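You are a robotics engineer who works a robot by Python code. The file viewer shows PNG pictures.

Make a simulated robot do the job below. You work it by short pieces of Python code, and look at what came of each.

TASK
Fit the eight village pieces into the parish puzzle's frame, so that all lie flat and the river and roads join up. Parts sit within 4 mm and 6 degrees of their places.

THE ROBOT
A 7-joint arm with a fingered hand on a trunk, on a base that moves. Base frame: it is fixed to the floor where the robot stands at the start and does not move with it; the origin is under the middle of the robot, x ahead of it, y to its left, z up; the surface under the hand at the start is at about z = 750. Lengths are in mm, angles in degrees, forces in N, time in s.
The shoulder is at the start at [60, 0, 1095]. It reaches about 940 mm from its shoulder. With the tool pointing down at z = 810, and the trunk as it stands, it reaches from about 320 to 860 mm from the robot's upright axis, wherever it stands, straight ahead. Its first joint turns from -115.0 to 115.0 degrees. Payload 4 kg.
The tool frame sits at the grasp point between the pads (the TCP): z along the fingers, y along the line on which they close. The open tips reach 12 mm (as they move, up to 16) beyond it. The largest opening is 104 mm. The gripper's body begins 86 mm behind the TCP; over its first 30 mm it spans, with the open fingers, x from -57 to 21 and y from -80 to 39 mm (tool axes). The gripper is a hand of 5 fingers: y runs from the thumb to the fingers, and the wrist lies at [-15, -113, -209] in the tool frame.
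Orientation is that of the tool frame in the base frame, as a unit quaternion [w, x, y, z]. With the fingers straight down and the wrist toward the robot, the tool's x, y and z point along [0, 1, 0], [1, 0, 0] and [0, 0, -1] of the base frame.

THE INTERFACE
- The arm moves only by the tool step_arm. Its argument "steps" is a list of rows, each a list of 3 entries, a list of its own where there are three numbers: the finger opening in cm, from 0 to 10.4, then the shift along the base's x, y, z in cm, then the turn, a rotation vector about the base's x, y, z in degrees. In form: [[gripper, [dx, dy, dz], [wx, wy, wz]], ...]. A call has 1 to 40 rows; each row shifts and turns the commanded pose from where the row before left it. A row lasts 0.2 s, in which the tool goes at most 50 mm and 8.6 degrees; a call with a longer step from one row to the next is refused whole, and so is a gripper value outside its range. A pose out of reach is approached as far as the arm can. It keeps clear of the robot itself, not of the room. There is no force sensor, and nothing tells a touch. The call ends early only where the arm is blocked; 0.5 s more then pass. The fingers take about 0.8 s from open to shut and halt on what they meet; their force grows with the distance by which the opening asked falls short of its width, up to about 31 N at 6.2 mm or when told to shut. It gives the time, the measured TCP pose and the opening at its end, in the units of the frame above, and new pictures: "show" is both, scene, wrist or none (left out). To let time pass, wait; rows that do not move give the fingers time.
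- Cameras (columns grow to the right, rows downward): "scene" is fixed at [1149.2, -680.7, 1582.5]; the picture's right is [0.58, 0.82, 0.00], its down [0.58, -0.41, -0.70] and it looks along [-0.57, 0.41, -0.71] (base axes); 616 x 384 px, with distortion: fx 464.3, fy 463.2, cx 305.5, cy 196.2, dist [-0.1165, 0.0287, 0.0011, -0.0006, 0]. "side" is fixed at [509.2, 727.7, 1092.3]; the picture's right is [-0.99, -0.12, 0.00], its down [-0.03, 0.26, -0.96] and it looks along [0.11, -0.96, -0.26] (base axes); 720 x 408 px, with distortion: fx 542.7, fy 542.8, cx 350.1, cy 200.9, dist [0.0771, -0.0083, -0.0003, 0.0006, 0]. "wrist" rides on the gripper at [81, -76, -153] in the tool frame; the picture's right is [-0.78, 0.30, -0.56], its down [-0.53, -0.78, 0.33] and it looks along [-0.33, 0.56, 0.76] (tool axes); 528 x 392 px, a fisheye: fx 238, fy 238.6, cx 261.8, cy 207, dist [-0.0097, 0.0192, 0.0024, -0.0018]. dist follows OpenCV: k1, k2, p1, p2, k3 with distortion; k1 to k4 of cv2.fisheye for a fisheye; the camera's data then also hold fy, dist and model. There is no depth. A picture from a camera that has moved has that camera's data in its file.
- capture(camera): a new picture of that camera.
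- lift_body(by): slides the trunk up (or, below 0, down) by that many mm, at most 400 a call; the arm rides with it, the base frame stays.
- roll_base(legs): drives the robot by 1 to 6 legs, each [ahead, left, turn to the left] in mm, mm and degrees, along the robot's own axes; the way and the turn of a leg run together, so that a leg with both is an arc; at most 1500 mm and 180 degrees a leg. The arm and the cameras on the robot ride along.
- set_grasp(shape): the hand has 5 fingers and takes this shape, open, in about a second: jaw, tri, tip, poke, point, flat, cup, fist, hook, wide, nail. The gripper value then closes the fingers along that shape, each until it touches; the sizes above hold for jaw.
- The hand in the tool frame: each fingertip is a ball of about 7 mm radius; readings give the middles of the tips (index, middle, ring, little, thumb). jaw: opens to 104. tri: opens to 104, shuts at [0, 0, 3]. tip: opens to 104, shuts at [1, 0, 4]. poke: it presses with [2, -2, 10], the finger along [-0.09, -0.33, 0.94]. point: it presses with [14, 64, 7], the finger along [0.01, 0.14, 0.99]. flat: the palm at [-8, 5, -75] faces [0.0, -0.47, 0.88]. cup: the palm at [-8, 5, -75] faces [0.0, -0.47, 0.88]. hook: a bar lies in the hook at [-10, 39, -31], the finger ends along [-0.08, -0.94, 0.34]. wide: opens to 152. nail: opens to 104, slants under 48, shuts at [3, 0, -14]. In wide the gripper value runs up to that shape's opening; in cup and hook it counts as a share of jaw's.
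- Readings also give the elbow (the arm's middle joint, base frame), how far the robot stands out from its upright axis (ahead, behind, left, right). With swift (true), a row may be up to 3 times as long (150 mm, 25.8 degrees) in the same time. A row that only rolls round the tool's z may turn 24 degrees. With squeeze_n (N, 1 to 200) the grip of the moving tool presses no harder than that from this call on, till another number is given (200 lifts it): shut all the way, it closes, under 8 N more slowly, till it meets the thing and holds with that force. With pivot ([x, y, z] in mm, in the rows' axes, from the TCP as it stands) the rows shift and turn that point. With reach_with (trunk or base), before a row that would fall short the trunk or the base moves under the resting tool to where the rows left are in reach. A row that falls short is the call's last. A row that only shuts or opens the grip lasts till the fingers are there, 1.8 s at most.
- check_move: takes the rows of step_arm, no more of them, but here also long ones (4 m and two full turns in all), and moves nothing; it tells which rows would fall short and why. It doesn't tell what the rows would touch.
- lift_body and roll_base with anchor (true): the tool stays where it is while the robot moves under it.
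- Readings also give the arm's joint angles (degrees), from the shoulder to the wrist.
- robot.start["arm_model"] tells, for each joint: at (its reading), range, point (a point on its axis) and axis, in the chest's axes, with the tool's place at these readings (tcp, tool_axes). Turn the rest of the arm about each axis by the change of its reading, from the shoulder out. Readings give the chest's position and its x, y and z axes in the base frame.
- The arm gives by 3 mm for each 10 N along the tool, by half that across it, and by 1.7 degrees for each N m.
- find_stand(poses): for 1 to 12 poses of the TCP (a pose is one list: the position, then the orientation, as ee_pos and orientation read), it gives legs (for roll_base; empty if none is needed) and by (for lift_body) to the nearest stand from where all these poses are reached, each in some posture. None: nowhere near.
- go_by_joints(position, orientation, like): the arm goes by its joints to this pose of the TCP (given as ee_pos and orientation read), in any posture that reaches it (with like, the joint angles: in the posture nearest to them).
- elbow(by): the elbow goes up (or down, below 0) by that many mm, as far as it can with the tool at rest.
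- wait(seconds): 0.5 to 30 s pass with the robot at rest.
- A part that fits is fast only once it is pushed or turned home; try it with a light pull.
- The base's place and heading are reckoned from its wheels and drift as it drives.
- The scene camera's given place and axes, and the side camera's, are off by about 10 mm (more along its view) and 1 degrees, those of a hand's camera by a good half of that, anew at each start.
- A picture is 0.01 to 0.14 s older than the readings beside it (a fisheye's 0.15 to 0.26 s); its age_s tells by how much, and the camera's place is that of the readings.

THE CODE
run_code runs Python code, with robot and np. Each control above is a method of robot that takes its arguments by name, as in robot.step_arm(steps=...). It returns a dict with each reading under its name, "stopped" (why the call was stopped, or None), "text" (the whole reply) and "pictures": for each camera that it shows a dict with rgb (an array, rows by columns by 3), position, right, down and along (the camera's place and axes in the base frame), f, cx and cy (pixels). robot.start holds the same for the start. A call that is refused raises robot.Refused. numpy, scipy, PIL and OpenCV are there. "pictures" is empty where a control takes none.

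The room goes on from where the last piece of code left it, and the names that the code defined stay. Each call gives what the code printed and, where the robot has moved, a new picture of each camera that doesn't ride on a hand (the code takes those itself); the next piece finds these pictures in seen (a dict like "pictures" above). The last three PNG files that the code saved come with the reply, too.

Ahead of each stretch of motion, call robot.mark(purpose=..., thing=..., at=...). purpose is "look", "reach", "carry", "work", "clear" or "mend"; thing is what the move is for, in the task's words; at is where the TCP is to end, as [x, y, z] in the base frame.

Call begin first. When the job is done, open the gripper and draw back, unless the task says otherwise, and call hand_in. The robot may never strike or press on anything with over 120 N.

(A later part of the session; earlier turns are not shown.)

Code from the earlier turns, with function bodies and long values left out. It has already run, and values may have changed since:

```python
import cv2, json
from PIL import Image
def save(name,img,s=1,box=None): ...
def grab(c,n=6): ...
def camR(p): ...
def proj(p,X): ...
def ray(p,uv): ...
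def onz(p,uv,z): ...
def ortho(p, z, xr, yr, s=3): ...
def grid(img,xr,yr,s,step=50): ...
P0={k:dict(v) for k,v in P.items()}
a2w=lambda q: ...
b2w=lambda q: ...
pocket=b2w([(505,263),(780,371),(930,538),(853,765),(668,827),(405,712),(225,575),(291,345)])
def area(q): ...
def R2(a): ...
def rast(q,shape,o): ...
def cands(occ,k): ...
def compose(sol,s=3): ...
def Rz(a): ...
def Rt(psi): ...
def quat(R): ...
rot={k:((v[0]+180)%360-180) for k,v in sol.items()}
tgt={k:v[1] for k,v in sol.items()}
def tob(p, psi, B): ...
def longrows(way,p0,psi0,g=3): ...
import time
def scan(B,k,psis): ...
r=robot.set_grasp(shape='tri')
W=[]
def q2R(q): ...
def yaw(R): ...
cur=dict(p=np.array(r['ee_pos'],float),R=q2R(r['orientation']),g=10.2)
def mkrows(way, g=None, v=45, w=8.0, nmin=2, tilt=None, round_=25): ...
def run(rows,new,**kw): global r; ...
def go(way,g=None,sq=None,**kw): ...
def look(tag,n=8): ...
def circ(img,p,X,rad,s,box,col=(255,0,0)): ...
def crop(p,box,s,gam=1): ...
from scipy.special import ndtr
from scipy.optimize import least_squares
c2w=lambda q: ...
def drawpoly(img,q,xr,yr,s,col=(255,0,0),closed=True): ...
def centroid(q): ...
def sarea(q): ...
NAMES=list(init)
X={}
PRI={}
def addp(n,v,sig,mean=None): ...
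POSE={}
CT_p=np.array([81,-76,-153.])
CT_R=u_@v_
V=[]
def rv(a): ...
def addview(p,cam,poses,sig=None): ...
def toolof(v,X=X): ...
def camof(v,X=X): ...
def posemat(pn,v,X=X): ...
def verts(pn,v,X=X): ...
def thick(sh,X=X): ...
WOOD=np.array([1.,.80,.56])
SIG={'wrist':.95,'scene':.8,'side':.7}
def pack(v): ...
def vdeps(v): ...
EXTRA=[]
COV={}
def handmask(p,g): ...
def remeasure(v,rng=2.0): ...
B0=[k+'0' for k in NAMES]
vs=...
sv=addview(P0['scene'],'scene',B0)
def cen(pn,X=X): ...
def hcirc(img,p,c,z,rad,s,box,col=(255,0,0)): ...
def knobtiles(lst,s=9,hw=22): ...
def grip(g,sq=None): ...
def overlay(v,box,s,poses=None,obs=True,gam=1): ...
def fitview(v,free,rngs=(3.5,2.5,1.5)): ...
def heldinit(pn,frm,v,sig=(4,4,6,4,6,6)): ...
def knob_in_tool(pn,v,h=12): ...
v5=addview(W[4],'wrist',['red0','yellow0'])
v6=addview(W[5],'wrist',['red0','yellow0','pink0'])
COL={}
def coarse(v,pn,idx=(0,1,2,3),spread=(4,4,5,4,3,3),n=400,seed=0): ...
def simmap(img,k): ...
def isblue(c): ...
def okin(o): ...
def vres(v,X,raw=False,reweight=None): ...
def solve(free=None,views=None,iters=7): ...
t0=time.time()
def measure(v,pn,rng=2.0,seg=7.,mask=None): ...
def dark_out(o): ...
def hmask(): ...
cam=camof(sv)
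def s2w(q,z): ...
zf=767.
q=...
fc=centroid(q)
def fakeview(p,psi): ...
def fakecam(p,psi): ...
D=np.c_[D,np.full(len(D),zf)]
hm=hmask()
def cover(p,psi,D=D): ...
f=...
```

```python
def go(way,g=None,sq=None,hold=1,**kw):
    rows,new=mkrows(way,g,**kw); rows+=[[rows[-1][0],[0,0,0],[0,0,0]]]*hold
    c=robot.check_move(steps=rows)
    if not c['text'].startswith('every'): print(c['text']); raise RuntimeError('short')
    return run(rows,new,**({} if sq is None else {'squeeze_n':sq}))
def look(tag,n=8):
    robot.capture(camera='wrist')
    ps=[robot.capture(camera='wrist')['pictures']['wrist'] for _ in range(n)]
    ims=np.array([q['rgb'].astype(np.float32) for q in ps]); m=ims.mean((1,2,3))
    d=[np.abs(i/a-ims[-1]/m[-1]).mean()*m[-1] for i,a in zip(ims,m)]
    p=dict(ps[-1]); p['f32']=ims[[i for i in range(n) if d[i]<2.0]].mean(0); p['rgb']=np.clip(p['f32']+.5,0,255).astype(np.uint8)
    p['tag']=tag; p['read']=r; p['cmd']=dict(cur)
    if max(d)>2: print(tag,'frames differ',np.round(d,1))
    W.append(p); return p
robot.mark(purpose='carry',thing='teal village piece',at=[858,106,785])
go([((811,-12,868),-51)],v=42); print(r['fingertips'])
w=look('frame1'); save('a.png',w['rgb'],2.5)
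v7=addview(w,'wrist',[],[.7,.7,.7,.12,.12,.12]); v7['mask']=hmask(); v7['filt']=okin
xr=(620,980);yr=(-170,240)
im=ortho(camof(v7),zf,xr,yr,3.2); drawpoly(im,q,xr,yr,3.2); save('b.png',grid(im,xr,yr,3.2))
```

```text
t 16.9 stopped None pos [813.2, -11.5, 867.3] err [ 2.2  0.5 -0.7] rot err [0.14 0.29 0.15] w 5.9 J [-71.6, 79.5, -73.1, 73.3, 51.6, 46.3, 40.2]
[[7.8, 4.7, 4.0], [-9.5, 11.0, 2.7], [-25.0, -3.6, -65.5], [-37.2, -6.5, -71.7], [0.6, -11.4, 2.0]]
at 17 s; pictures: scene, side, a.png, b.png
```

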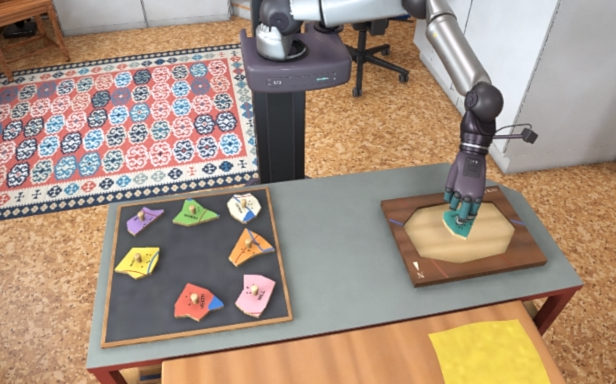

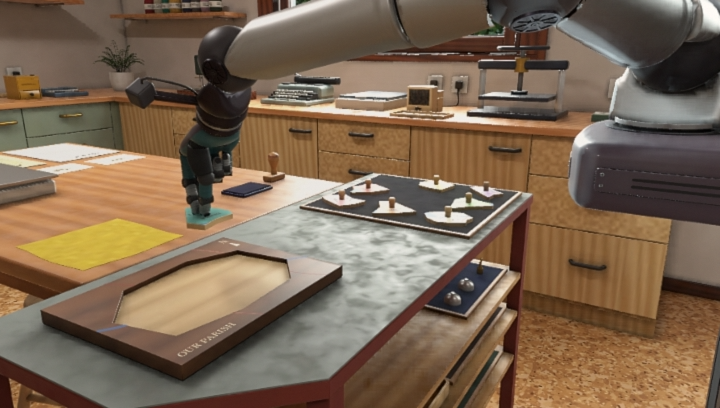

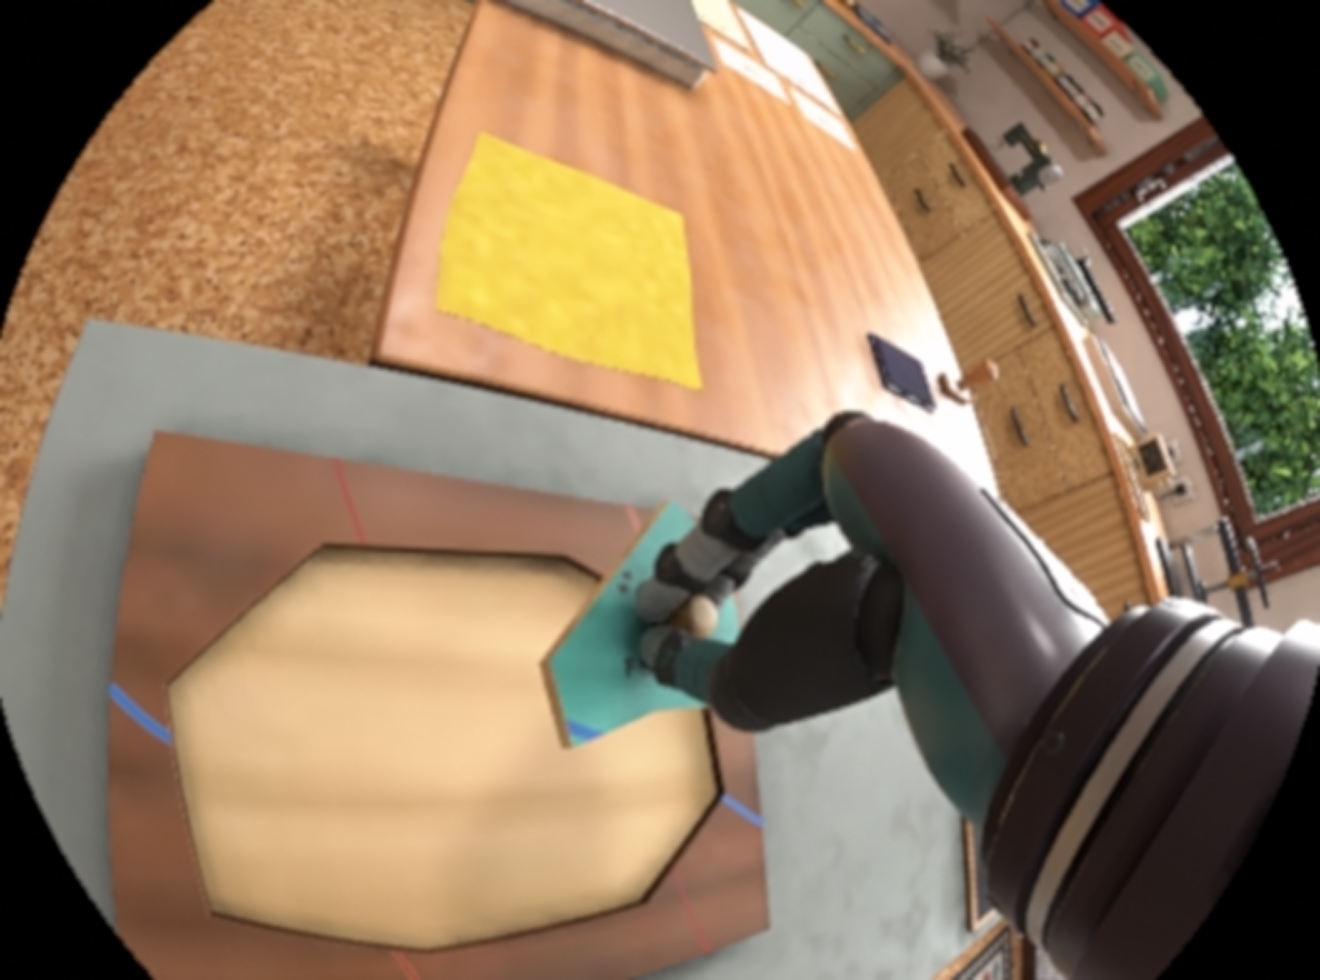

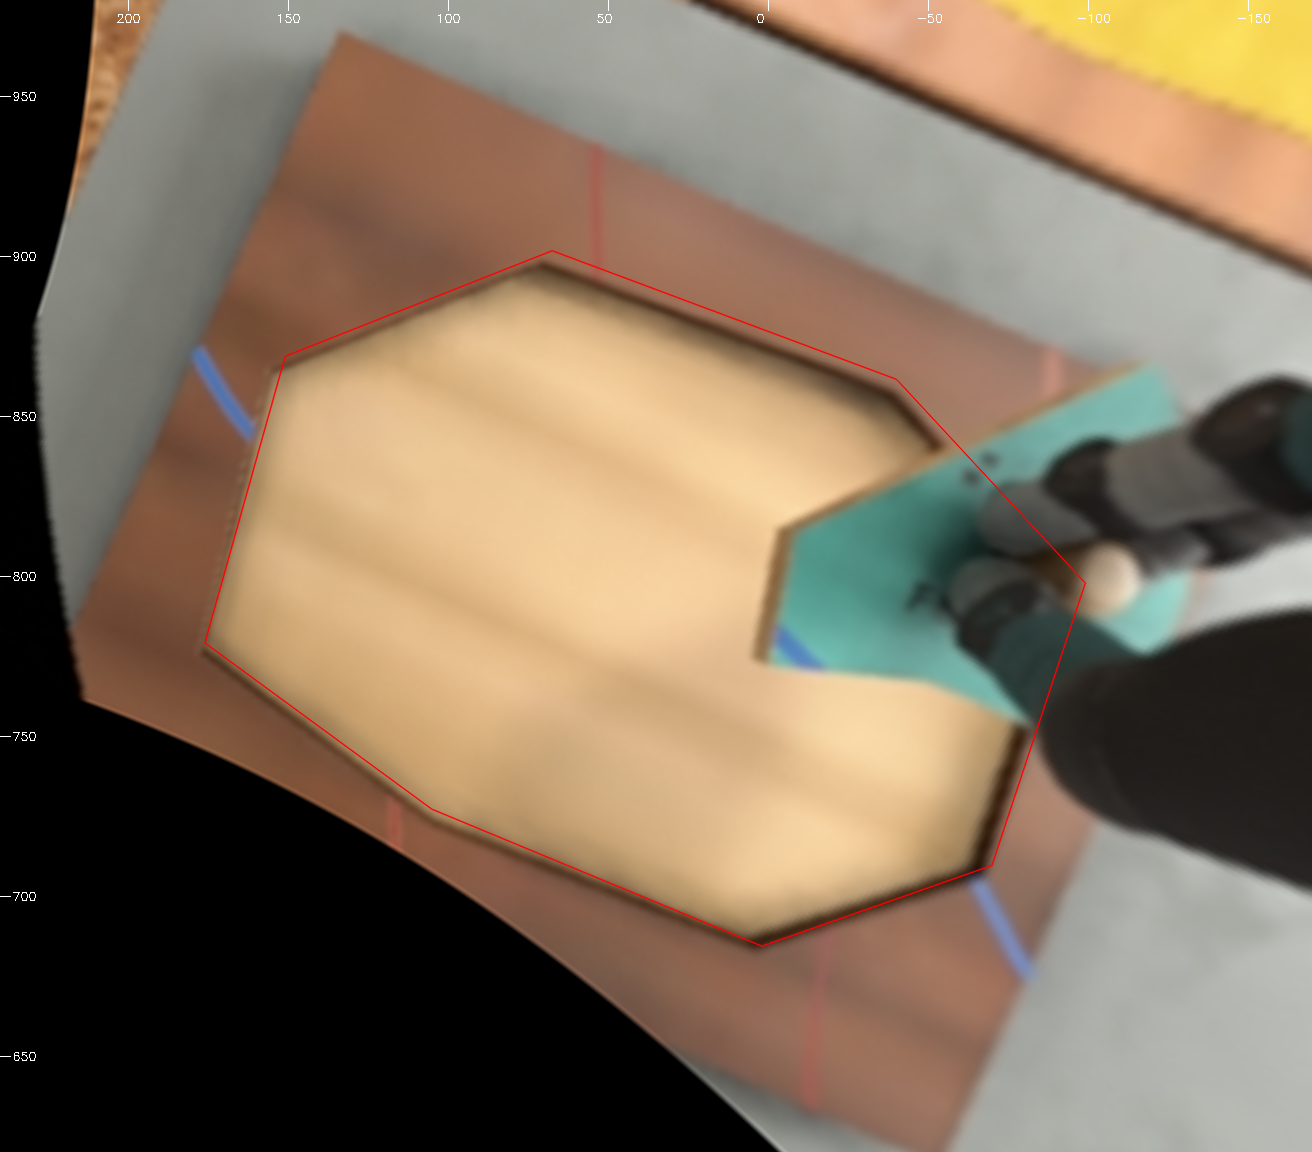

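```python
def polymask(v,pn,dil=3,knob=True):
    cam=camof(v); Q,up=verts(pn,v); m=np.zeros(v['p']['rgb'].shape[:2],np.uint8)
    for dz in np.linspace(0,X['th'][0],4):
        D=np.vstack([np.linspace(Q[i],Q[(i+1)%len(Q)],6) for i in range(len(Q))])-up*dz
        cv2.fillPoly(m,[np.round(proj(cam,D)*16).astype(np.int32)],1,shift=4)
    return cv2.dilate(m,cv2.getStructuringElement(cv2.MORPH_ELLIPSE,(2*dil+1,2*dil+1))) if dil else m
def knobmask(v,pn):
    cam=camof(v); t,R=posemat(pn,v); c=centroid(X['S'+POSE[pn][0]].reshape(-1,2)); m=np.zeros(v['p']['rgb'].shape[:2],np.uint8)
    a=np.linspace(0,2*np.pi,20); D=np.vstack([np.c_[c[0]+9*np.cos(a),c[1]+9*np.sin(a),np.full(20,h)] for h in (0,23)])
    u=proj(cam,t+D@R.T)
    if np.abs(u).max()<2000: cv2.fillPoly(m,[cv2.convexHull(np.round(u).astype(np.int32))],1)
    return m
def remeasure(v,rng=2.0):
    base=v.get('mask'); base=np.zeros(v['p']['rgb'].shape[:2],np.uint8) if base is None else base
    m2=base.copy()
    for pn in v['poses']:
        if POSE[pn][1]=='held': m2|=polymask(v,pn)
        if POSE[pn][1]=='in': m2|=knobmask(v,pn)
    v['obs']=[]
    for pn in v['poses']:
        if POSE[pn][1]=='held': mk=base
        elif pn=='pocket':
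            mk=m2.copy()
            for p2 in v['poses']:
                if POSE[p2][1]=='in': mk|=polymask(v,p2,2)
        else: mk=m2
        v['obs']+=measure(v,pn,rng,mask=mk)
    if v.get('filt'): v['obs']=[o for o in v['obs'] if v['filt'](o)]
    pack(v)
o2w=lambda q:np.stack([980-np.array(q,float)[...,1]/3.2,240-np.array(q,float)[...,0]/3.2],-1)
X['Ppocket'][:2]+=[-3,3]
oq=s2w(b2w([(335,75),(1078,421),(815,1005),(72,655)]),zf); oq=oq if sarea(oq)>0 else oq[::-1]
addp('Souter',(oq-fc).ravel(),4.); POSE['outer']=('outer','frame'); X['Pouter']=X['Ppocket']; PRI['Pouter']=PRI['Ppocket']
# both outlines share one pose
del X['Pouter'],PRI['Pouter']
_pm=posemat
def posemat(pn,v,X=X): return _pm('pocket' if pn=='outer' else pn,v,X)
_vd=vdeps
def vdeps(v): return {('Ppocket' if n=='Pouter' else n) for n in _vd(v)}
addp('PtealH2',X['PtealH1'],(6,6,6,6,10,10)); POSE['tealH2']=('teal','held'); v7['poses']=['tealH2']
coarse(v7,'tealH2',idx=range(6),spread=(2,2,3,1.5,2,2)); fitview(v7,['PtealH2'],(2.5,1.5))
v7['poses']+=['pocket','outer']
fitview(v7,['Ppocket','Spocket','Souter'],(4,3,2,1.5))
for dp in (4,5,6,7,8,9,10):
    X['dp'][0]=dp; O=[o for o in measure(v7,'pocket',1.5,mask=v7['mask']|polymask(v7,'tealH2')) if o['i'] in range(8)]
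    print(dp,len(O),np.round([np.median([o['rms'] for o in O if o['i']==i] or [0]) for i in range(8)],2),np.round([np.median([o['w'] for o in O if o['i']==i] or [0]) for i in range(8)],1))
X['dp'][0]=7
Image.fromarray(overlay(v7,(30,160,330,392),4.5)).save('a.png')
```

```text
coarse tealH2 [  4.8  -6.8  26.3 -18.2   3.6   1.5] -74.0
frame1 n 30 med 0.081
   PtealH2 [  4.01  -5.79  27.66 -17.34   0.98  -0.14] +- [0.19 0.23 0.15 0.44 0.66 0.29]
frame1 n 169 med 0.047
   Ppocket [7.9026e+02 3.9090e+01 2.8000e-01] +- [0.97 0.94 0.39]
   Spocket [  74.52  116.19  -13.54  138.36  -67.91   66.4  -107.21  -34.16  -84.96
 -105.52    4.87 -135.59   67.23  -78.6   108.06   30.88] +- [1.25 1.1  1.35 0.95 1.08 1.1  1.01 1.2  1.23 1.13 1.93 1.24 1.09 1.21
 0.99 1.22]
   Souter [ -50.79  199.5  -175.58  -92.27   50.12 -195.5   181.27   93.89] +- [2.84 1.61 1.19 1.51 1.67 1.12 1.16 1.58]
4 75 [2.85 2.35 3.82 6.53 8.2  5.98 4.63 2.38] [0.8 1.1 1.2 1.7 1.8 1.4 1.  0.7]
5 75 [2.88 2.09 3.53 5.22 6.5  5.55 4.39 2.53] [1.  1.4 1.5 2.1 2.3 1.8 1.3 0.9]
6 75 [2.88 1.92 3.19 4.24 4.66 4.9  4.17 2.71] [1.1 1.7 1.8 2.5 2.8 2.1 1.5 1.1]
7 75 [2.9  2.02 3.   3.58 3.3  4.33 4.01 2.73] [1.3 2.  2.1 2.9 3.2 2.5 1.8 1.3]
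8 75 [3.   2.07 2.96 4.1  4.1  3.82 3.98 2.72] [1.5 2.3 2.4 3.3 3.6 2.8 2.  1.5]
9 75 [3.07 2.26 3.14 5.31 6.   3.8  4.31 2.89] [1.7 2.5 2.7 3.7 4.1 3.1 2.3 1.6]
10 75 [3.31 2.58 3.29 6.94 9.22 4.11 4.02 3.14] [1.9 2.8 2.9 4.1 4.5 3.5 2.5 1.8]
at 17 s; pictures: a.png
```

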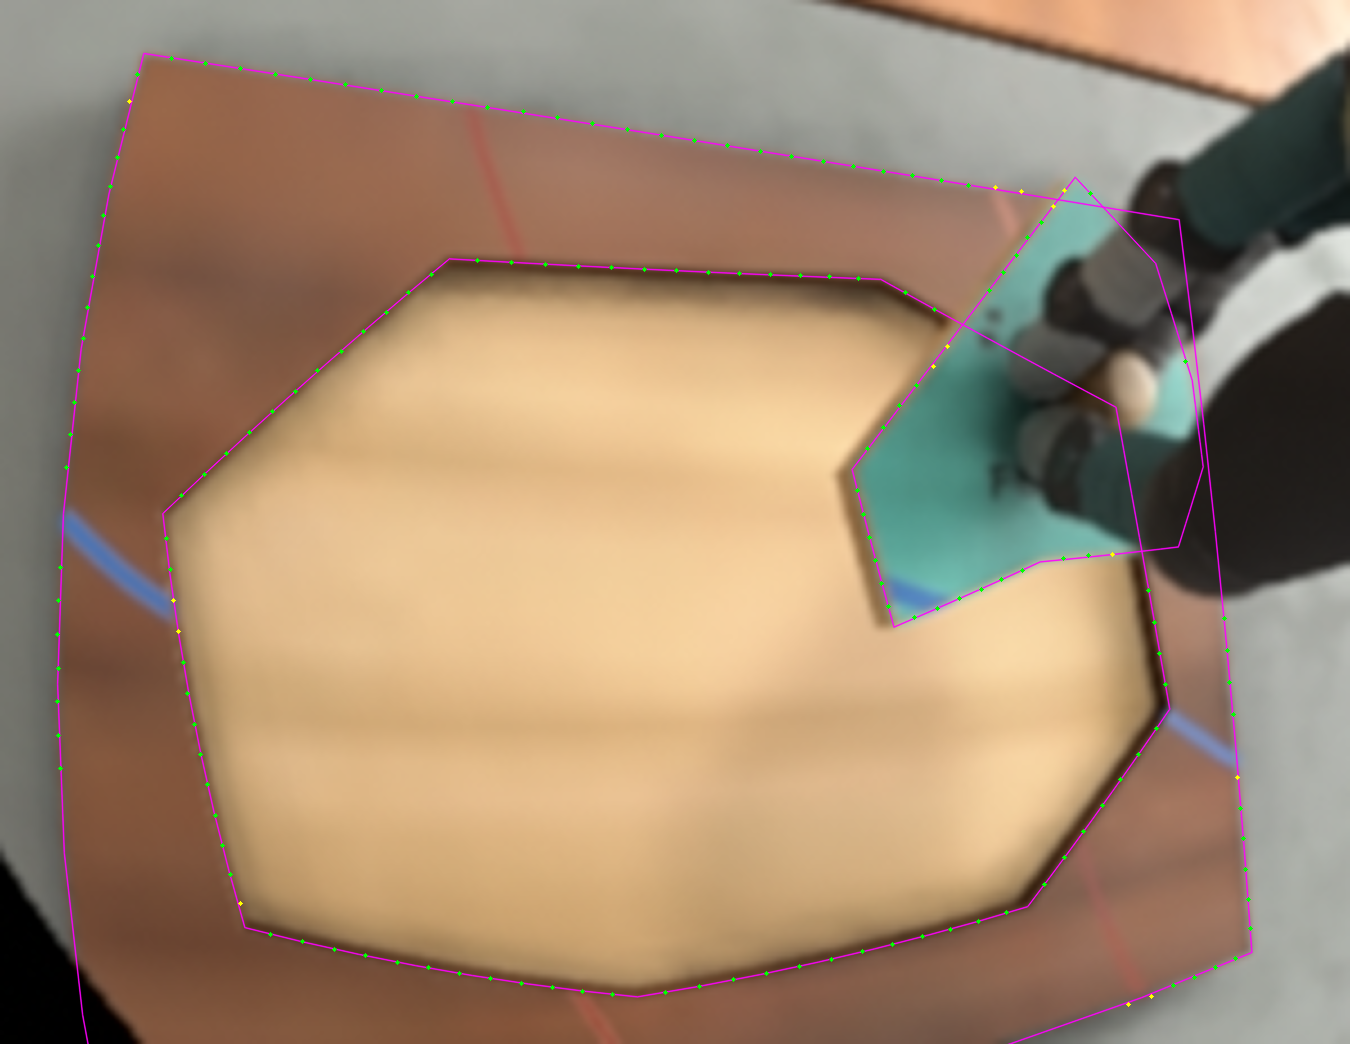

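```python
for th in (5,6,6.5,7,7.5,8,9):
    X['th'][0]=th; O=[o for v in (vs[1],vs[2],v6,v7) for pn in v['poses'] if POSE[pn][0] in COL for o in measure(v,pn,1.5,mask=v['mask']) if 1.8<o['w']*7/th<3.4 and okin(o)]
    print(th,len(O),np.median([o['rms'] for o in O]).round(2),np.mean([o['rms'] for o in O]).round(2))
X['th'][0]=7
sv['poses']=B0+['pocket','outer']; sv['filt']=okin; sv['infl']=1.5
vs[3]['poses']+=['pocket','outer']; vs[3]['infl']=1.5
for v in vs: v['filt']=okin
FREE=lambda:[n for n in X if n not in('th','dp','tf','Cside')]
for rng in (3,2,1.5):
    for v in V: remeasure(v,rng if v in (sv,vs[3]) else 1.5)
    solve(FREE(),iters=4)
print([(v['p'].get('tag'),len(v['obs']),np.median(np.abs(vres(v,X,True))).round(3)) for v in V])
for n in X:
    if n[0] in 'VCz' or 'H' in n or n=='Ppocket': print(n,X[n].round(2),COV[n].round(2))
S=lambda k,X=X:X['S'+k].reshape(-1,2)
print('outer sides',np.linalg.norm(S('outer')-np.roll(S('outer'),1,0),axis=1), 'area',area(S('pocket')),sum(area(S(k)) for k in NAMES))
```

```text
5 67 6.42 6.28
6 68 5.68 5.58
6.5 67 5.18 5.06
7 67 4.51 4.78
7.5 67 4.19 4.59
8 66 4.2 4.52
9 68 4.54 4.86
[('start', 90, np.float64(0.107)), ('in1', 150, np.float64(0.051)), ('teal_pre', 101, np.float64(0.043)), (None, 102, np.float64(0.091)), (None, 177, np.float64(0.08)), ('teal_down', 74, np.float64(0.042)), ('teal_shut', 90, np.float64(0.036)), ('teal_up', 115, np.float64(0.041)), ('frame1', 169, np.float64(0.051))]
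zb [763.05] [1.02]
Cwrist [ 6.43 -8.3  -2.2  -0.05  0.16  0.12] [0.84 0.8  1.08 0.08 0.08 0.08]
Cscene [18.95  3.94  0.85 -0.43  0.25  0.83] [1.57 1.65 1.21 0.06 0.08 0.06]
Cside [0. 0. 0. 0. 0. 0.] [12.  12.  20.   1.2  1.2  1.2]
V0 [ 0.68 -0.76 -0.17  0.06  0.01 -0.03] [0.52 0.56 0.53 0.08 0.08 0.06]
V1 [ 1.22 -0.51 -0.25  0.03  0.11 -0.02] [0.36 0.36 0.33 0.07 0.08 0.06]
V2 [-0.55  0.98  1.04  0.09 -0.08 -0.04] [0.32 0.31 0.34 0.08 0.09 0.06]
V3 [ 1.49  2.11 -0.61 -0.07  0.01  0.54] [0.74 0.76 0.59 0.09 0.09 0.08]
V5 [ 0.1   0.2   4.94 -0.11  0.05 -0.  ] [0.29 0.3  0.31 0.09 0.08 0.06]
V6 [-0.01 -0.31 -0.14 -0.06 -0.13  0.07] [0.29 0.3  0.3  0.09 0.08 0.06]
PtealH0 [  0.82  -4.36  28.23 -17.66  -0.43  -0.13] [1.11 1.1  1.12 1.09 0.36 0.33]
V7 [-0.46  0.25 -0.18 -0.01  0.04 -0.01] [0.3  0.3  0.3  0.08 0.07 0.06]
PtealH1 [  3.13  -4.56  28.34 -15.81   2.78   2.2 ] [1.11 1.1  1.12 1.1  0.37 0.28]
Ppocket [7.8997e+02 3.8350e+01 1.3000e-01] [1.32 1.49 0.38]
zf [765.6] [1.09]
V8 [ 0.13 -0.01  0.98  0.03 -0.01 -0.03] [0.66 0.65 0.5  0.1  0.1  0.07]
PtealH2 [  3.94  -5.76  27.85 -17.29   1.02  -0.26] [1.12 1.12 1.12 1.13 0.69 0.35]
outer sides [250.8019775  320.37356492 250.88481876 320.79868838] area 40529.41195124799 40097.78910650178
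at 17 s; pictures: none, as the robot has not moved
```

```python
for v in V:
    e=vres(v,X,True); i0=0; out=[]
    for pn,pk in v['pk'].items():
        O=[o for o in v['obs'] if o['pn']==pn]; ee=e[i0:i0+len(O)]; i0+=len(O); w=np.array([o['w'] for o in O])
        out+= [(POSE[pn][0] in COL,a,b) for a,b in zip(w,ee)]
    a=np.array(out,float); s=a[:,0]>0
    print(v['p'].get('tag'),v['cam'],[ (int(m.sum()),round(float(np.mean(a[m,2])),2)) if m.any() else None for m in (s&(a[:,1]<.15),s&(a[:,1]>.15)&(a[:,1]<1.5),s&(a[:,1]>1.5))])
def profile(v,pn,i,t0=.2,t1=.8,R=6):
    cam=camof(v); Q,up=verts(pn,v); ts=np.linspace(t0,t1,200); u=proj(cam,Q[i]+(Q[(i+1)%len(Q)]-Q[i])*ts[:,None])
    tg=np.gradient(u,axis=0); tg/=np.linalg.norm(tg,axis=1,keepdims=True); nr=np.c_[-tg[:,1],tg[:,0]]
    nr*=np.sign(nr[100]@(u[100]-proj(cam,Q.mean(0))))
    lo=np.floor(u.min(0)-R).astype(int); hi=np.ceil(u.max(0)+R).astype(int); gx,gy=np.meshgrid(np.arange(lo[0],hi[0]),np.arange(lo[1],hi[1])); G=np.c_[gx.ravel(),gy.ravel()]
    j=np.linalg.norm(G[:,None]-u[None],axis=2).argmin(1); d=((G-u[j])*nr[j]).sum(1); s=(j>0)&(j<199)&(np.abs(d)<R)
    return d[s],v['p']['f32'][G[s,1],G[s,0]]
def plotprof(lst):
    T=[]
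    for v,pn,i in lst:
        d,I=profile(v,pn,i); im=np.full((300,480,3),255,np.uint8)
        for x in range(-6,7): cv2.line(im,(240+x*40,0),(240+x*40,300),(200,200,200) if x else (0,0,0),1)
        for c,col in enumerate([(255,0,0),(0,160,0),(0,0,255)]):
            for a,b in zip(d,I[:,c]): cv2.circle(im,(int(240+a*40),int(290-b*1.1)),1,col,-1)
        cv2.putText(im,'%s %s %d'%(v['p'].get('tag'),pn,i),(250,20),0,.5,(0,0,0),1); T.append(im)
    return T
L=[]
for v in (vs[1],vs[2],v5):
    for pn in v['poses']:
        for i in range(12):
            O=[o for o in v['obs'] if o['pn']==pn and o['i']==i]
            if len(O)>=4 and max(o['w'] for o in O)<.05: L.append((v,pn,i))
print([(v['p']['tag'],pn,i) for v,pn,i in L])
def gfit(d,I,gam):
    def f(p):
        F=ndtr((d-p[0])/p[1])[:,None]; A=np.clip(p[2:5]+np.minimum(d,0)[:,None]*0,1,None); B=np.clip(p[5:8]*(1+p[8]*np.maximum(d,0)[:,None]),1,None)
        return (((A/255)**gam*(1-F)+(B/255)**gam*F)**(1/gam)*255-I).ravel()
    o=least_squares(f,np.r_[0,.9,I[d<-3].mean(0),I[d>3].mean(0),0]); return np.sqrt(np.mean(o.fun**2)),o.x[0],o.x[1]
for v,pn,i in L[:14]:
    d,I=profile(v,pn,i,R=4.5); print(v['p']['tag'],pn,i,[np.round(gfit(d,I,g),2).tolist() for g in (1,1.5,2.2)])
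T=plotprof(L[::max(1,len(L)//6)][:6]); T+=[T[0]]*(6-len(T)); Image.fromarray(np.vstack([np.hstack(T[:3]),np.hstack(T[3:])])).save('a.png')
```

```text
start wrist [(52, -0.09), (25, -0.18), (13, -0.15)]
in1 wrist [(76, 0.0), (40, 0.08), (34, -0.02)]
teal_pre wrist [(51, -0.01), (34, 0.05), (16, -0.0)]
None wrist [(20, -0.07), (17, -0.13), None]
None scene [(46, -0.03), (18, -0.09), (21, 0.07)]
teal_down wrist [(36, -0.01), (8, 0.12), (30, -0.03)]
teal_shut wrist [(36, 0.01), (17, 0.05), (37, -0.0)]
teal_up wrist [(57, 0.0), (14, -0.01), (44, 0.04)]
frame1 wrist [(11, 0.04), None, (19, 0.05)]
[('in1', 'pink0', 6), ('in1', 'teal0', 7), ('in1', 'orange0', 3), ('in1', 'green0', 4), ('in1', 'green0', 7), ('in1', 'yellow0', 2), ('teal_pre', 'red0', 0), ('teal_pre', 'teal1', 1), ('teal_pre', 'teal1', 2), ('teal_pre', 'yellow0', 4), ('teal_shut', 'red0', 6), ('teal_shut', 'red0', 7), ('teal_shut', 'yellow0', 4), ('teal_shut', 'tealH0', 1)]
in1 pink0 6 [[5.84, 0.19, 0.9], [5.82, 0.05, 0.88], [5.8, -0.13, 0.85]]
in1 teal0 7 [[10.94, 0.17, 0.92], [10.97, 0.01, 0.89], [11.01, -0.19, 0.85]]
in1 orange0 3 [[3.13, 0.15, 1.0], [3.12, -0.03, 0.96], [3.16, -0.24, 0.91]]
in1 green0 4 [[3.36, 0.13, 0.88], [3.43, -0.03, 0.85], [3.56, -0.23, 0.81]]
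in1 green0 7 [[8.18, 0.16, 0.87], [8.16, -0.04, 0.84], [8.16, -0.26, 0.79]]
in1 yellow0 2 [[4.16, 0.09, 0.96], [4.12, -0.09, 0.92], [4.11, -0.3, 0.88]]
teal_pre red0 0 [[31.53, 0.24, 0.91], [31.53, 0.07, 0.88], [31.53, -0.13, 0.85]]
teal_pre teal1 1 [[9.56, 0.03, 0.94], [9.61, -0.14, 0.91], [9.7, -0.33, 0.87]]
teal_pre teal1 2 [[5.42, 0.09, 0.9], [5.52, -0.08, 0.87], [5.66, -0.28, 0.83]]
teal_pre yellow0 4 [[4.29, 0.07, 0.97], [4.3, -0.12, 0.93], [4.37, -0.34, 0.88]]
teal_shut red0 6 [[3.89, 0.08, 1.16], [3.91, -0.11, 1.12], [3.98, -0.32, 1.07]]
teal_shut red0 7 [[2.01, 0.17, 1.16], [2.04, -0.01, 1.13], [2.12, -0.22, 1.08]]
teal_shut yellow0 4 [[3.88, 0.08, 0.97], [3.88, -0.1, 0.93], [3.92, -0.3, 0.89]]
teal_shut tealH0 1 [[8.76, -0.02, 0.88], [8.85, -0.16, 0.85], [8.96, -0.32, 0.81]]
at 17 s; pictures: a.png
```

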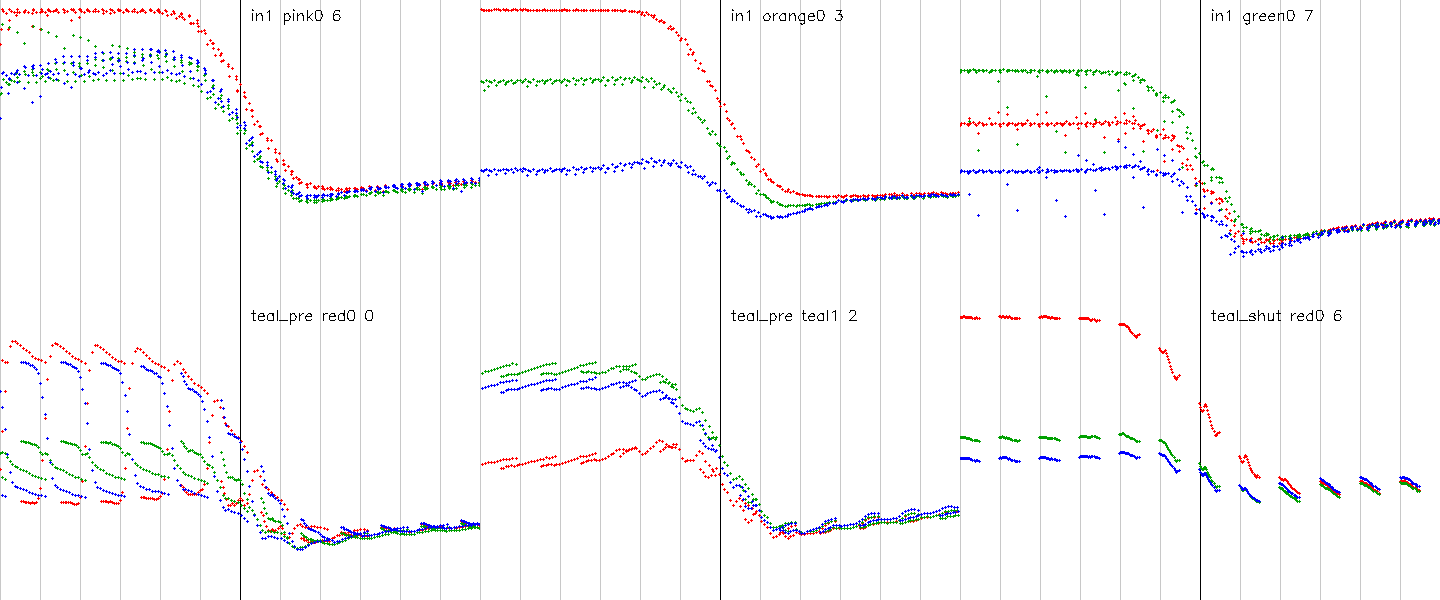

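```python
A={}  # assembled pose in the pocket's frame
for k in NAMES:
    A[k]=np.r_[tgt[k]-fc,rot[k]].astype(float)
def place(k,a,X=X): return S(k,X)@R2(a[2]).T+a[:2]
def pairs(A,tol=6.):
    Pq={k:place(k,A[k]) for k in A}; Pq['pocket']=S('pocket')[::-1]; out=[]; ks=list(Pq)
    for ia,a in enumerate(ks[:-1]):
        for b in ks[ia+1:]:
            for i in range(len(Pq[a])):
                p0_,p1=Pq[a][i],Pq[a][(i+1)%len(Pq[a])]; L=np.linalg.norm(p1-p0_); e=(p1-p0_)/L; n=np.array([e[1],-e[0]])
                for j in range(len(Pq[b])):
                    q0,q1=Pq[b][j],Pq[b][(j+1)%len(Pq[b])]; f=(q1-q0)/np.linalg.norm(q1-q0)
                    if e@f>-np.cos(np.radians(9)): continue
                    lo=max(0,(q1-p0_)@e); hi=min(L,(q0-p0_)@e)
                    if hi-lo<6: continue
                    m=p0_+e*(lo+hi)/2; nb=np.array([f[1],-f[0]])
                    if abs((m-q0)@nb)<tol: out.append((a,i,b,j,lo/L,hi/L,hi-lo))
    return out
def gaps(A,prs,X=X,s=1.):
    Pq={k:place(k,A[k],X) for k in A}; Pq['pocket']=S('pocket',X)[::-1]*s; G=[]
    for a,i,b,j,lo,hi,L in prs:
        p0_,p1=Pq[a][i],Pq[a][(i+1)%len(Pq[a])]; q0,q1=Pq[b][j],Pq[b][(j+1)%len(Pq[b])]; f=(q1-q0)/np.linalg.norm(q1-q0); nb=np.array([f[1],-f[0]])
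        G.append([(p0_+(p1-p0_)*t-q0)@nb for t in (lo+.15*(hi-lo),hi-.15*(hi-lo))])
    return np.array(G)
def assemble(A,tol,frees=False):
    prs=pairs(A,tol); wall=np.array([p[2]=='pocket' for p in prs]); wt=np.sqrt(np.array([min(p[6],40)/40 for p in prs]))
    def f(x):
        B_={k:x[3*i:3*i+3] for i,k in enumerate(NAMES)}
        return np.r_[((gaps(B_,prs,s=1+x[26]/100)-np.where(wall,x[25],x[24])[:,None])*wt[:,None]).ravel(),x[26]*(.01 if frees else 100),(x[25]-x[24])*.05]
    o=least_squares(f,np.r_[np.concatenate([A[k] for k in NAMES]),1,1,0],loss='soft_l1',f_scale=.3)
    return {k:o.x[3*i:3*i+3] for i,k in enumerate(NAMES)},o.x[24:],prs
for tol in (7,4,3): A,gg,prs=assemble(A,tol); print(len(prs),gg.round(2))
G=gaps(A,prs)
for p,g in zip(prs,G): print(p[:4],round(p[6]),g.round(2))
print(assemble(A,3,True)[1])
im=np.full((1150,1450,3),255,np.uint8)
drawpoly(im,S('pocket'),(-115,115),(-145,145),5,(0,0,0))
for k in NAMES: drawpoly(im,place(k,A[k]),(-115,115),(-145,145),5,tuple(int(c*.7) for c in COL[k]))
Image.fromarray(im).save('a.png')
```

```text
37 [ 0.65 -0.11  0.  ]
38 [ 0.32  0.22 -0.  ]
38 [ 0.32  0.22 -0.  ]
('pink', 1, 'white', 6) 37 [0.31 0.44]
('pink', 2, 'white', 5) 36 [0.13 0.2 ]
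('pink', 0, 'green', 3) 36 [0.17 0.33]
('pink', 7, 'green', 4) 36 [0.37 0.33]
('pink', 3, 'yellow', 4) 28 [ 0.14 -0.8 ]
('pink', 4, 'yellow', 3) 28 [0.38 0.71]
('pink', 5, 'pocket', 5) 22 [ 0.38 -0.3 ]
('pink', 6, 'pocket', 4) 65 [-0.15  0.19]
('red', 0, 'orange', 4) 46 [0.41 0.42]
('red', 1, 'orange', 3) 47 [0.25 0.24]
('red', 6, 'white', 9) 29 [0.36 0.23]
('red', 7, 'white', 8) 29 [0.14 0.7 ]
('red', 4, 'purple', 4) 25 [0.53 0.16]
('red', 5, 'purple', 3) 26 [ 0.48 -0.1 ]
('red', 2, 'pocket', 1) 56 [0.02 0.44]
('red', 3, 'pocket', 0) 28 [0.38 0.22]
('teal', 3, 'white', 3) 20 [1.44 1.76]
('teal', 4, 'white', 2) 19 [1.61 0.93]
('teal', 1, 'yellow', 0) 34 [0.41 0.36]
('teal', 2, 'yellow', 6) 35 [0.36 0.41]
('teal', 5, 'purple', 0) 27 [0.02 0.24]
('teal', 6, 'purple', 7) 27 [0.59 0.48]
('teal', 0, 'pocket', 6) 29 [0.62 0.46]
('teal', 7, 'pocket', 7) 84 [0.62 0.71]
('orange', 0, 'green', 7) 47 [0.15 0.58]
('orange', 5, 'green', 0) 45 [0.34 0.22]
('orange', 1, 'pocket', 2) 91 [ 0.93 -0.42]
('orange', 2, 'pocket', 1) 28 [-0.19  0.34]
('white', 7, 'green', 2) 11 [1.2  1.19]
('white', 4, 'yellow', 5) 32 [ 0.14 -0.63]
('white', 0, 'purple', 2) 29 [ 0.36 -0.07]
('white', 1, 'purple', 1) 28 [-0.43  0.18]
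('green', 5, 'pocket', 4) 43 [0.19 0.19]
('green', 6, 'pocket', 3) 76 [0.38 0.39]
('yellow', 1, 'pocket', 6) 62 [-0.09 -0.35]
('yellow', 2, 'pocket', 5) 68 [0.23 0.49]
('purple', 5, 'pocket', 0) 90 [-0.17  0.16]
('purple', 6, 'pocket', 7) 6 [-0.43 -0.02]
[-0.30706892 -0.49697927 -1.30519818]
at 17 s; pictures: a.png
```

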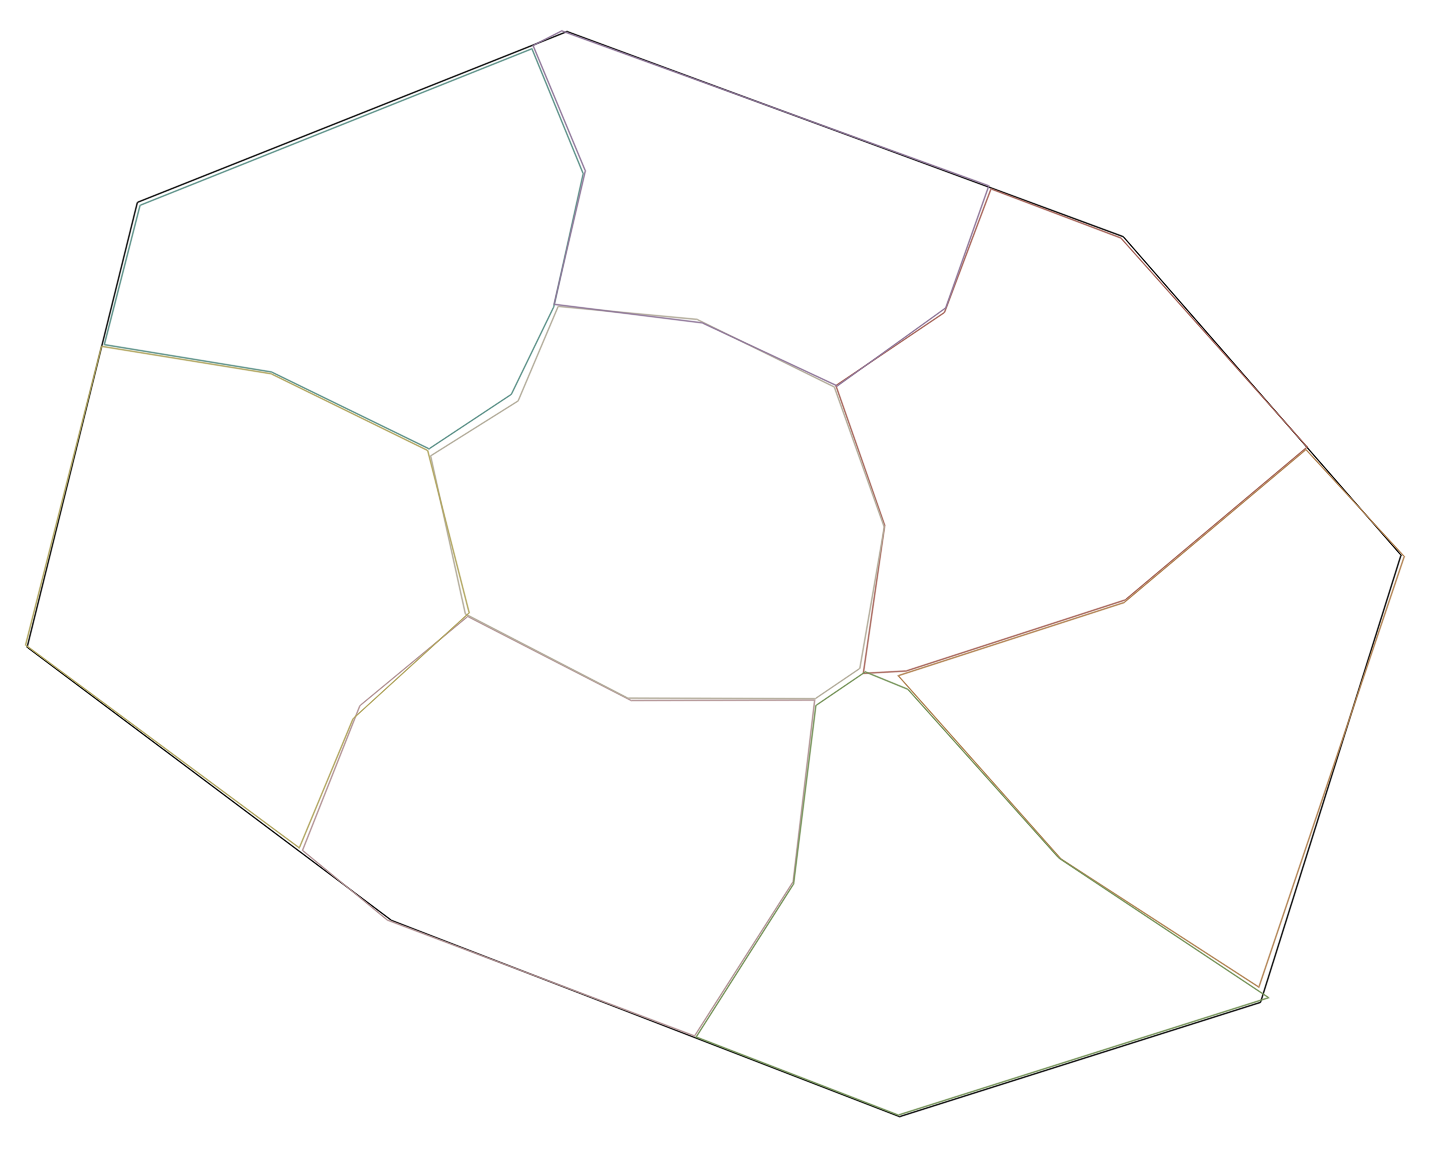

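```python
rowsT=[]
for v in (vs[1],vs[2],vs[4],v5,v6,v7):
    cam=camof(v)
    for pn in v['poses']:
        if POSE[pn][0] not in('teal','pink','red','purple','green'): continue
        Q,up=verts(pn,v)
        for i in range(len(Q)):
            O=[o for o in v['obs'] if o['pn']==pn and o['i']==i]
            if len(O)<3 or np.median([o['w'] for o in O])<.8: continue
            t0,t1=min(o['t'] for o in O),max(o['t'] for o in O)
            d,I=profile(v,pn,i,t0,t1,R=9); s=d>-3.5; d=d[s];I=I[s]
            a,b=Q[i],Q[(i+1)%len(Q)]; e=(b-a)/np.linalg.norm(b-a); nw=np.cross(e,up); x=a+(b-a)*(t0+t1)/2
            u0,u1,u2,u3=proj(cam,np.array([x,x+e,x+nw,x-up*8])); tg=(u1-u0)/np.linalg.norm(u1-u0); nr=np.array([-tg[1],tg[0]]); nr*=np.sign(nr@(u2-u0))
            aa=nr@(u3-u0)/8; bb=nr@(u2-u0)
            def f(p):
                F1=ndtr((d-p[0])/.92); F2=ndtr((d-p[0]-p[1])/.92); Bm=np.c_[1-F1,F1-F2,F2,F2*(d-p[0]-p[1])]
                co=np.linalg.lstsq(Bm,I,rcond=None)[0]; f.co=co; return (Bm@co-I).ravel()
            o=least_squares(f,[0,max(aa*8,1.5)],bounds=([-1,.5],[1,9])); f(o.x)
            rowsT.append((aa,bb,o.x[1],np.sqrt(np.mean(o.fun**2)))); print(v['p']['tag'],pn,i,'a*8 %.2f b %.2f  top %.2f w %.2f rms %.1f'%(aa*8,bb,o.x[0],o.x[1],rowsT[-1][3]),f.co[1].round())
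Image.fromarray(np.vstack([crop(P0['side'],(365,190,485,232),12),crop(P0['side'],(315,175,435,217),12)])).save('a.png')
Image.fromarray(np.hstack([crop(W[6],(205,235,265,310),12,.8),crop(W[4],(205,235,265,310),12,.6)])).save('b.png')
sd=grab('side',8); Image.fromarray(crop(sd,(170,185,250,240),16)).save('c.png')
```

```text
in1 pink0 1 a*8 2.53 b 0.60  top -0.28 w 2.62 rms 3.2 [232. 201. 160.]
in1 pink0 2 a*8 3.10 b 0.54  top -0.23 w 3.24 rms 2.5 [193. 164. 128.]
in1 red0 1 a*8 2.01 b 0.68  top 0.02 w 1.99 rms 2.5 [91. 60. 44.]
in1 red0 2 a*8 1.64 b 0.69  top -0.93 w 2.38 rms 5.3 [231. 176. 138.]
in1 purple0 5 a*8 1.71 b 0.82  top -0.07 w 1.20 rms 7.9 [111.  86.  73.]
teal_pre pink0 1 a*8 4.26 b 0.88  top -0.17 w 4.16 rms 3.5 [181. 155. 115.]
teal_pre pink0 2 a*8 4.42 b 0.87  top -0.24 w 4.39 rms 4.0 [179. 151. 113.]
teal_pre pink0 3 a*8 1.26 b 0.92  top -0.66 w 1.36 rms 6.4 [238. 205. 167.]
teal_pre red0 2 a*8 0.94 b 1.12  top -1.00 w 1.80 rms 5.5 [209. 153. 121.]
teal_pre teal1 0 a*8 1.46 b 1.09  top -1.00 w 1.05 rms 6.4 [124. 157. 153.]
teal_down teal1 0 a*8 3.76 b 1.15  top -1.00 w 1.37 rms 5.7 [115. 137. 129.]
teal_down teal1 7 a*8 1.97 b 1.11  top -0.06 w 1.68 rms 7.6 [109.  96.  77.]
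teal_down red0 0 a*8 1.45 b 1.18  top 0.09 w 1.13 rms 23.7 [107.  83.  71.]
teal_down red0 1 a*8 2.75 b 1.23  top 0.02 w 2.72 rms 3.7 [81. 61. 42.]
teal_shut red0 0 a*8 1.51 b 1.20  top 0.04 w 1.22 rms 23.6 [100.  79.  71.]
teal_shut red0 1 a*8 2.89 b 1.26  top 0.02 w 2.84 rms 4.4 [74. 55. 38.]
teal_shut tealH0 0 a*8 3.91 b 1.16  top -0.01 w 3.57 rms 7.9 [51. 39. 26.]
teal_shut tealH0 7 a*8 2.07 b 1.12  top -0.07 w 1.88 rms 13.8 [103.  90.  71.]
teal_up red0 0 a*8 0.98 b 1.00  top -1.00 w 1.58 rms 23.5 [156. 126. 136.]
teal_up red0 1 a*8 1.89 b 1.04  top -0.25 w 1.61 rms 3.4 [108.  72.  53.]
teal_up pink0 1 a*8 3.42 b 0.93  top -0.38 w 3.47 rms 4.1 [194. 166. 125.]
teal_up pink0 2 a*8 3.90 b 0.88  top -0.31 w 3.88 rms 3.4 [197. 167. 126.]
teal_up tealH1 0 a*8 4.79 b 1.14  top -0.02 w 4.54 rms 10.8 [109.  84.  61.]
teal_up tealH1 7 a*8 2.58 b 1.11  top -0.61 w 3.42 rms 22.2 [168. 137. 105.]
frame1 tealH2 0 a*8 4.21 b 1.14  top -0.38 w 4.29 rms 6.8 [142. 107.  70.]
frame1 tealH2 7 a*8 2.29 b 1.11  top -0.34 w 3.16 rms 25.4 [161. 132.  98.]
at 17 s; pictures: a.png, b.png, c.png
```

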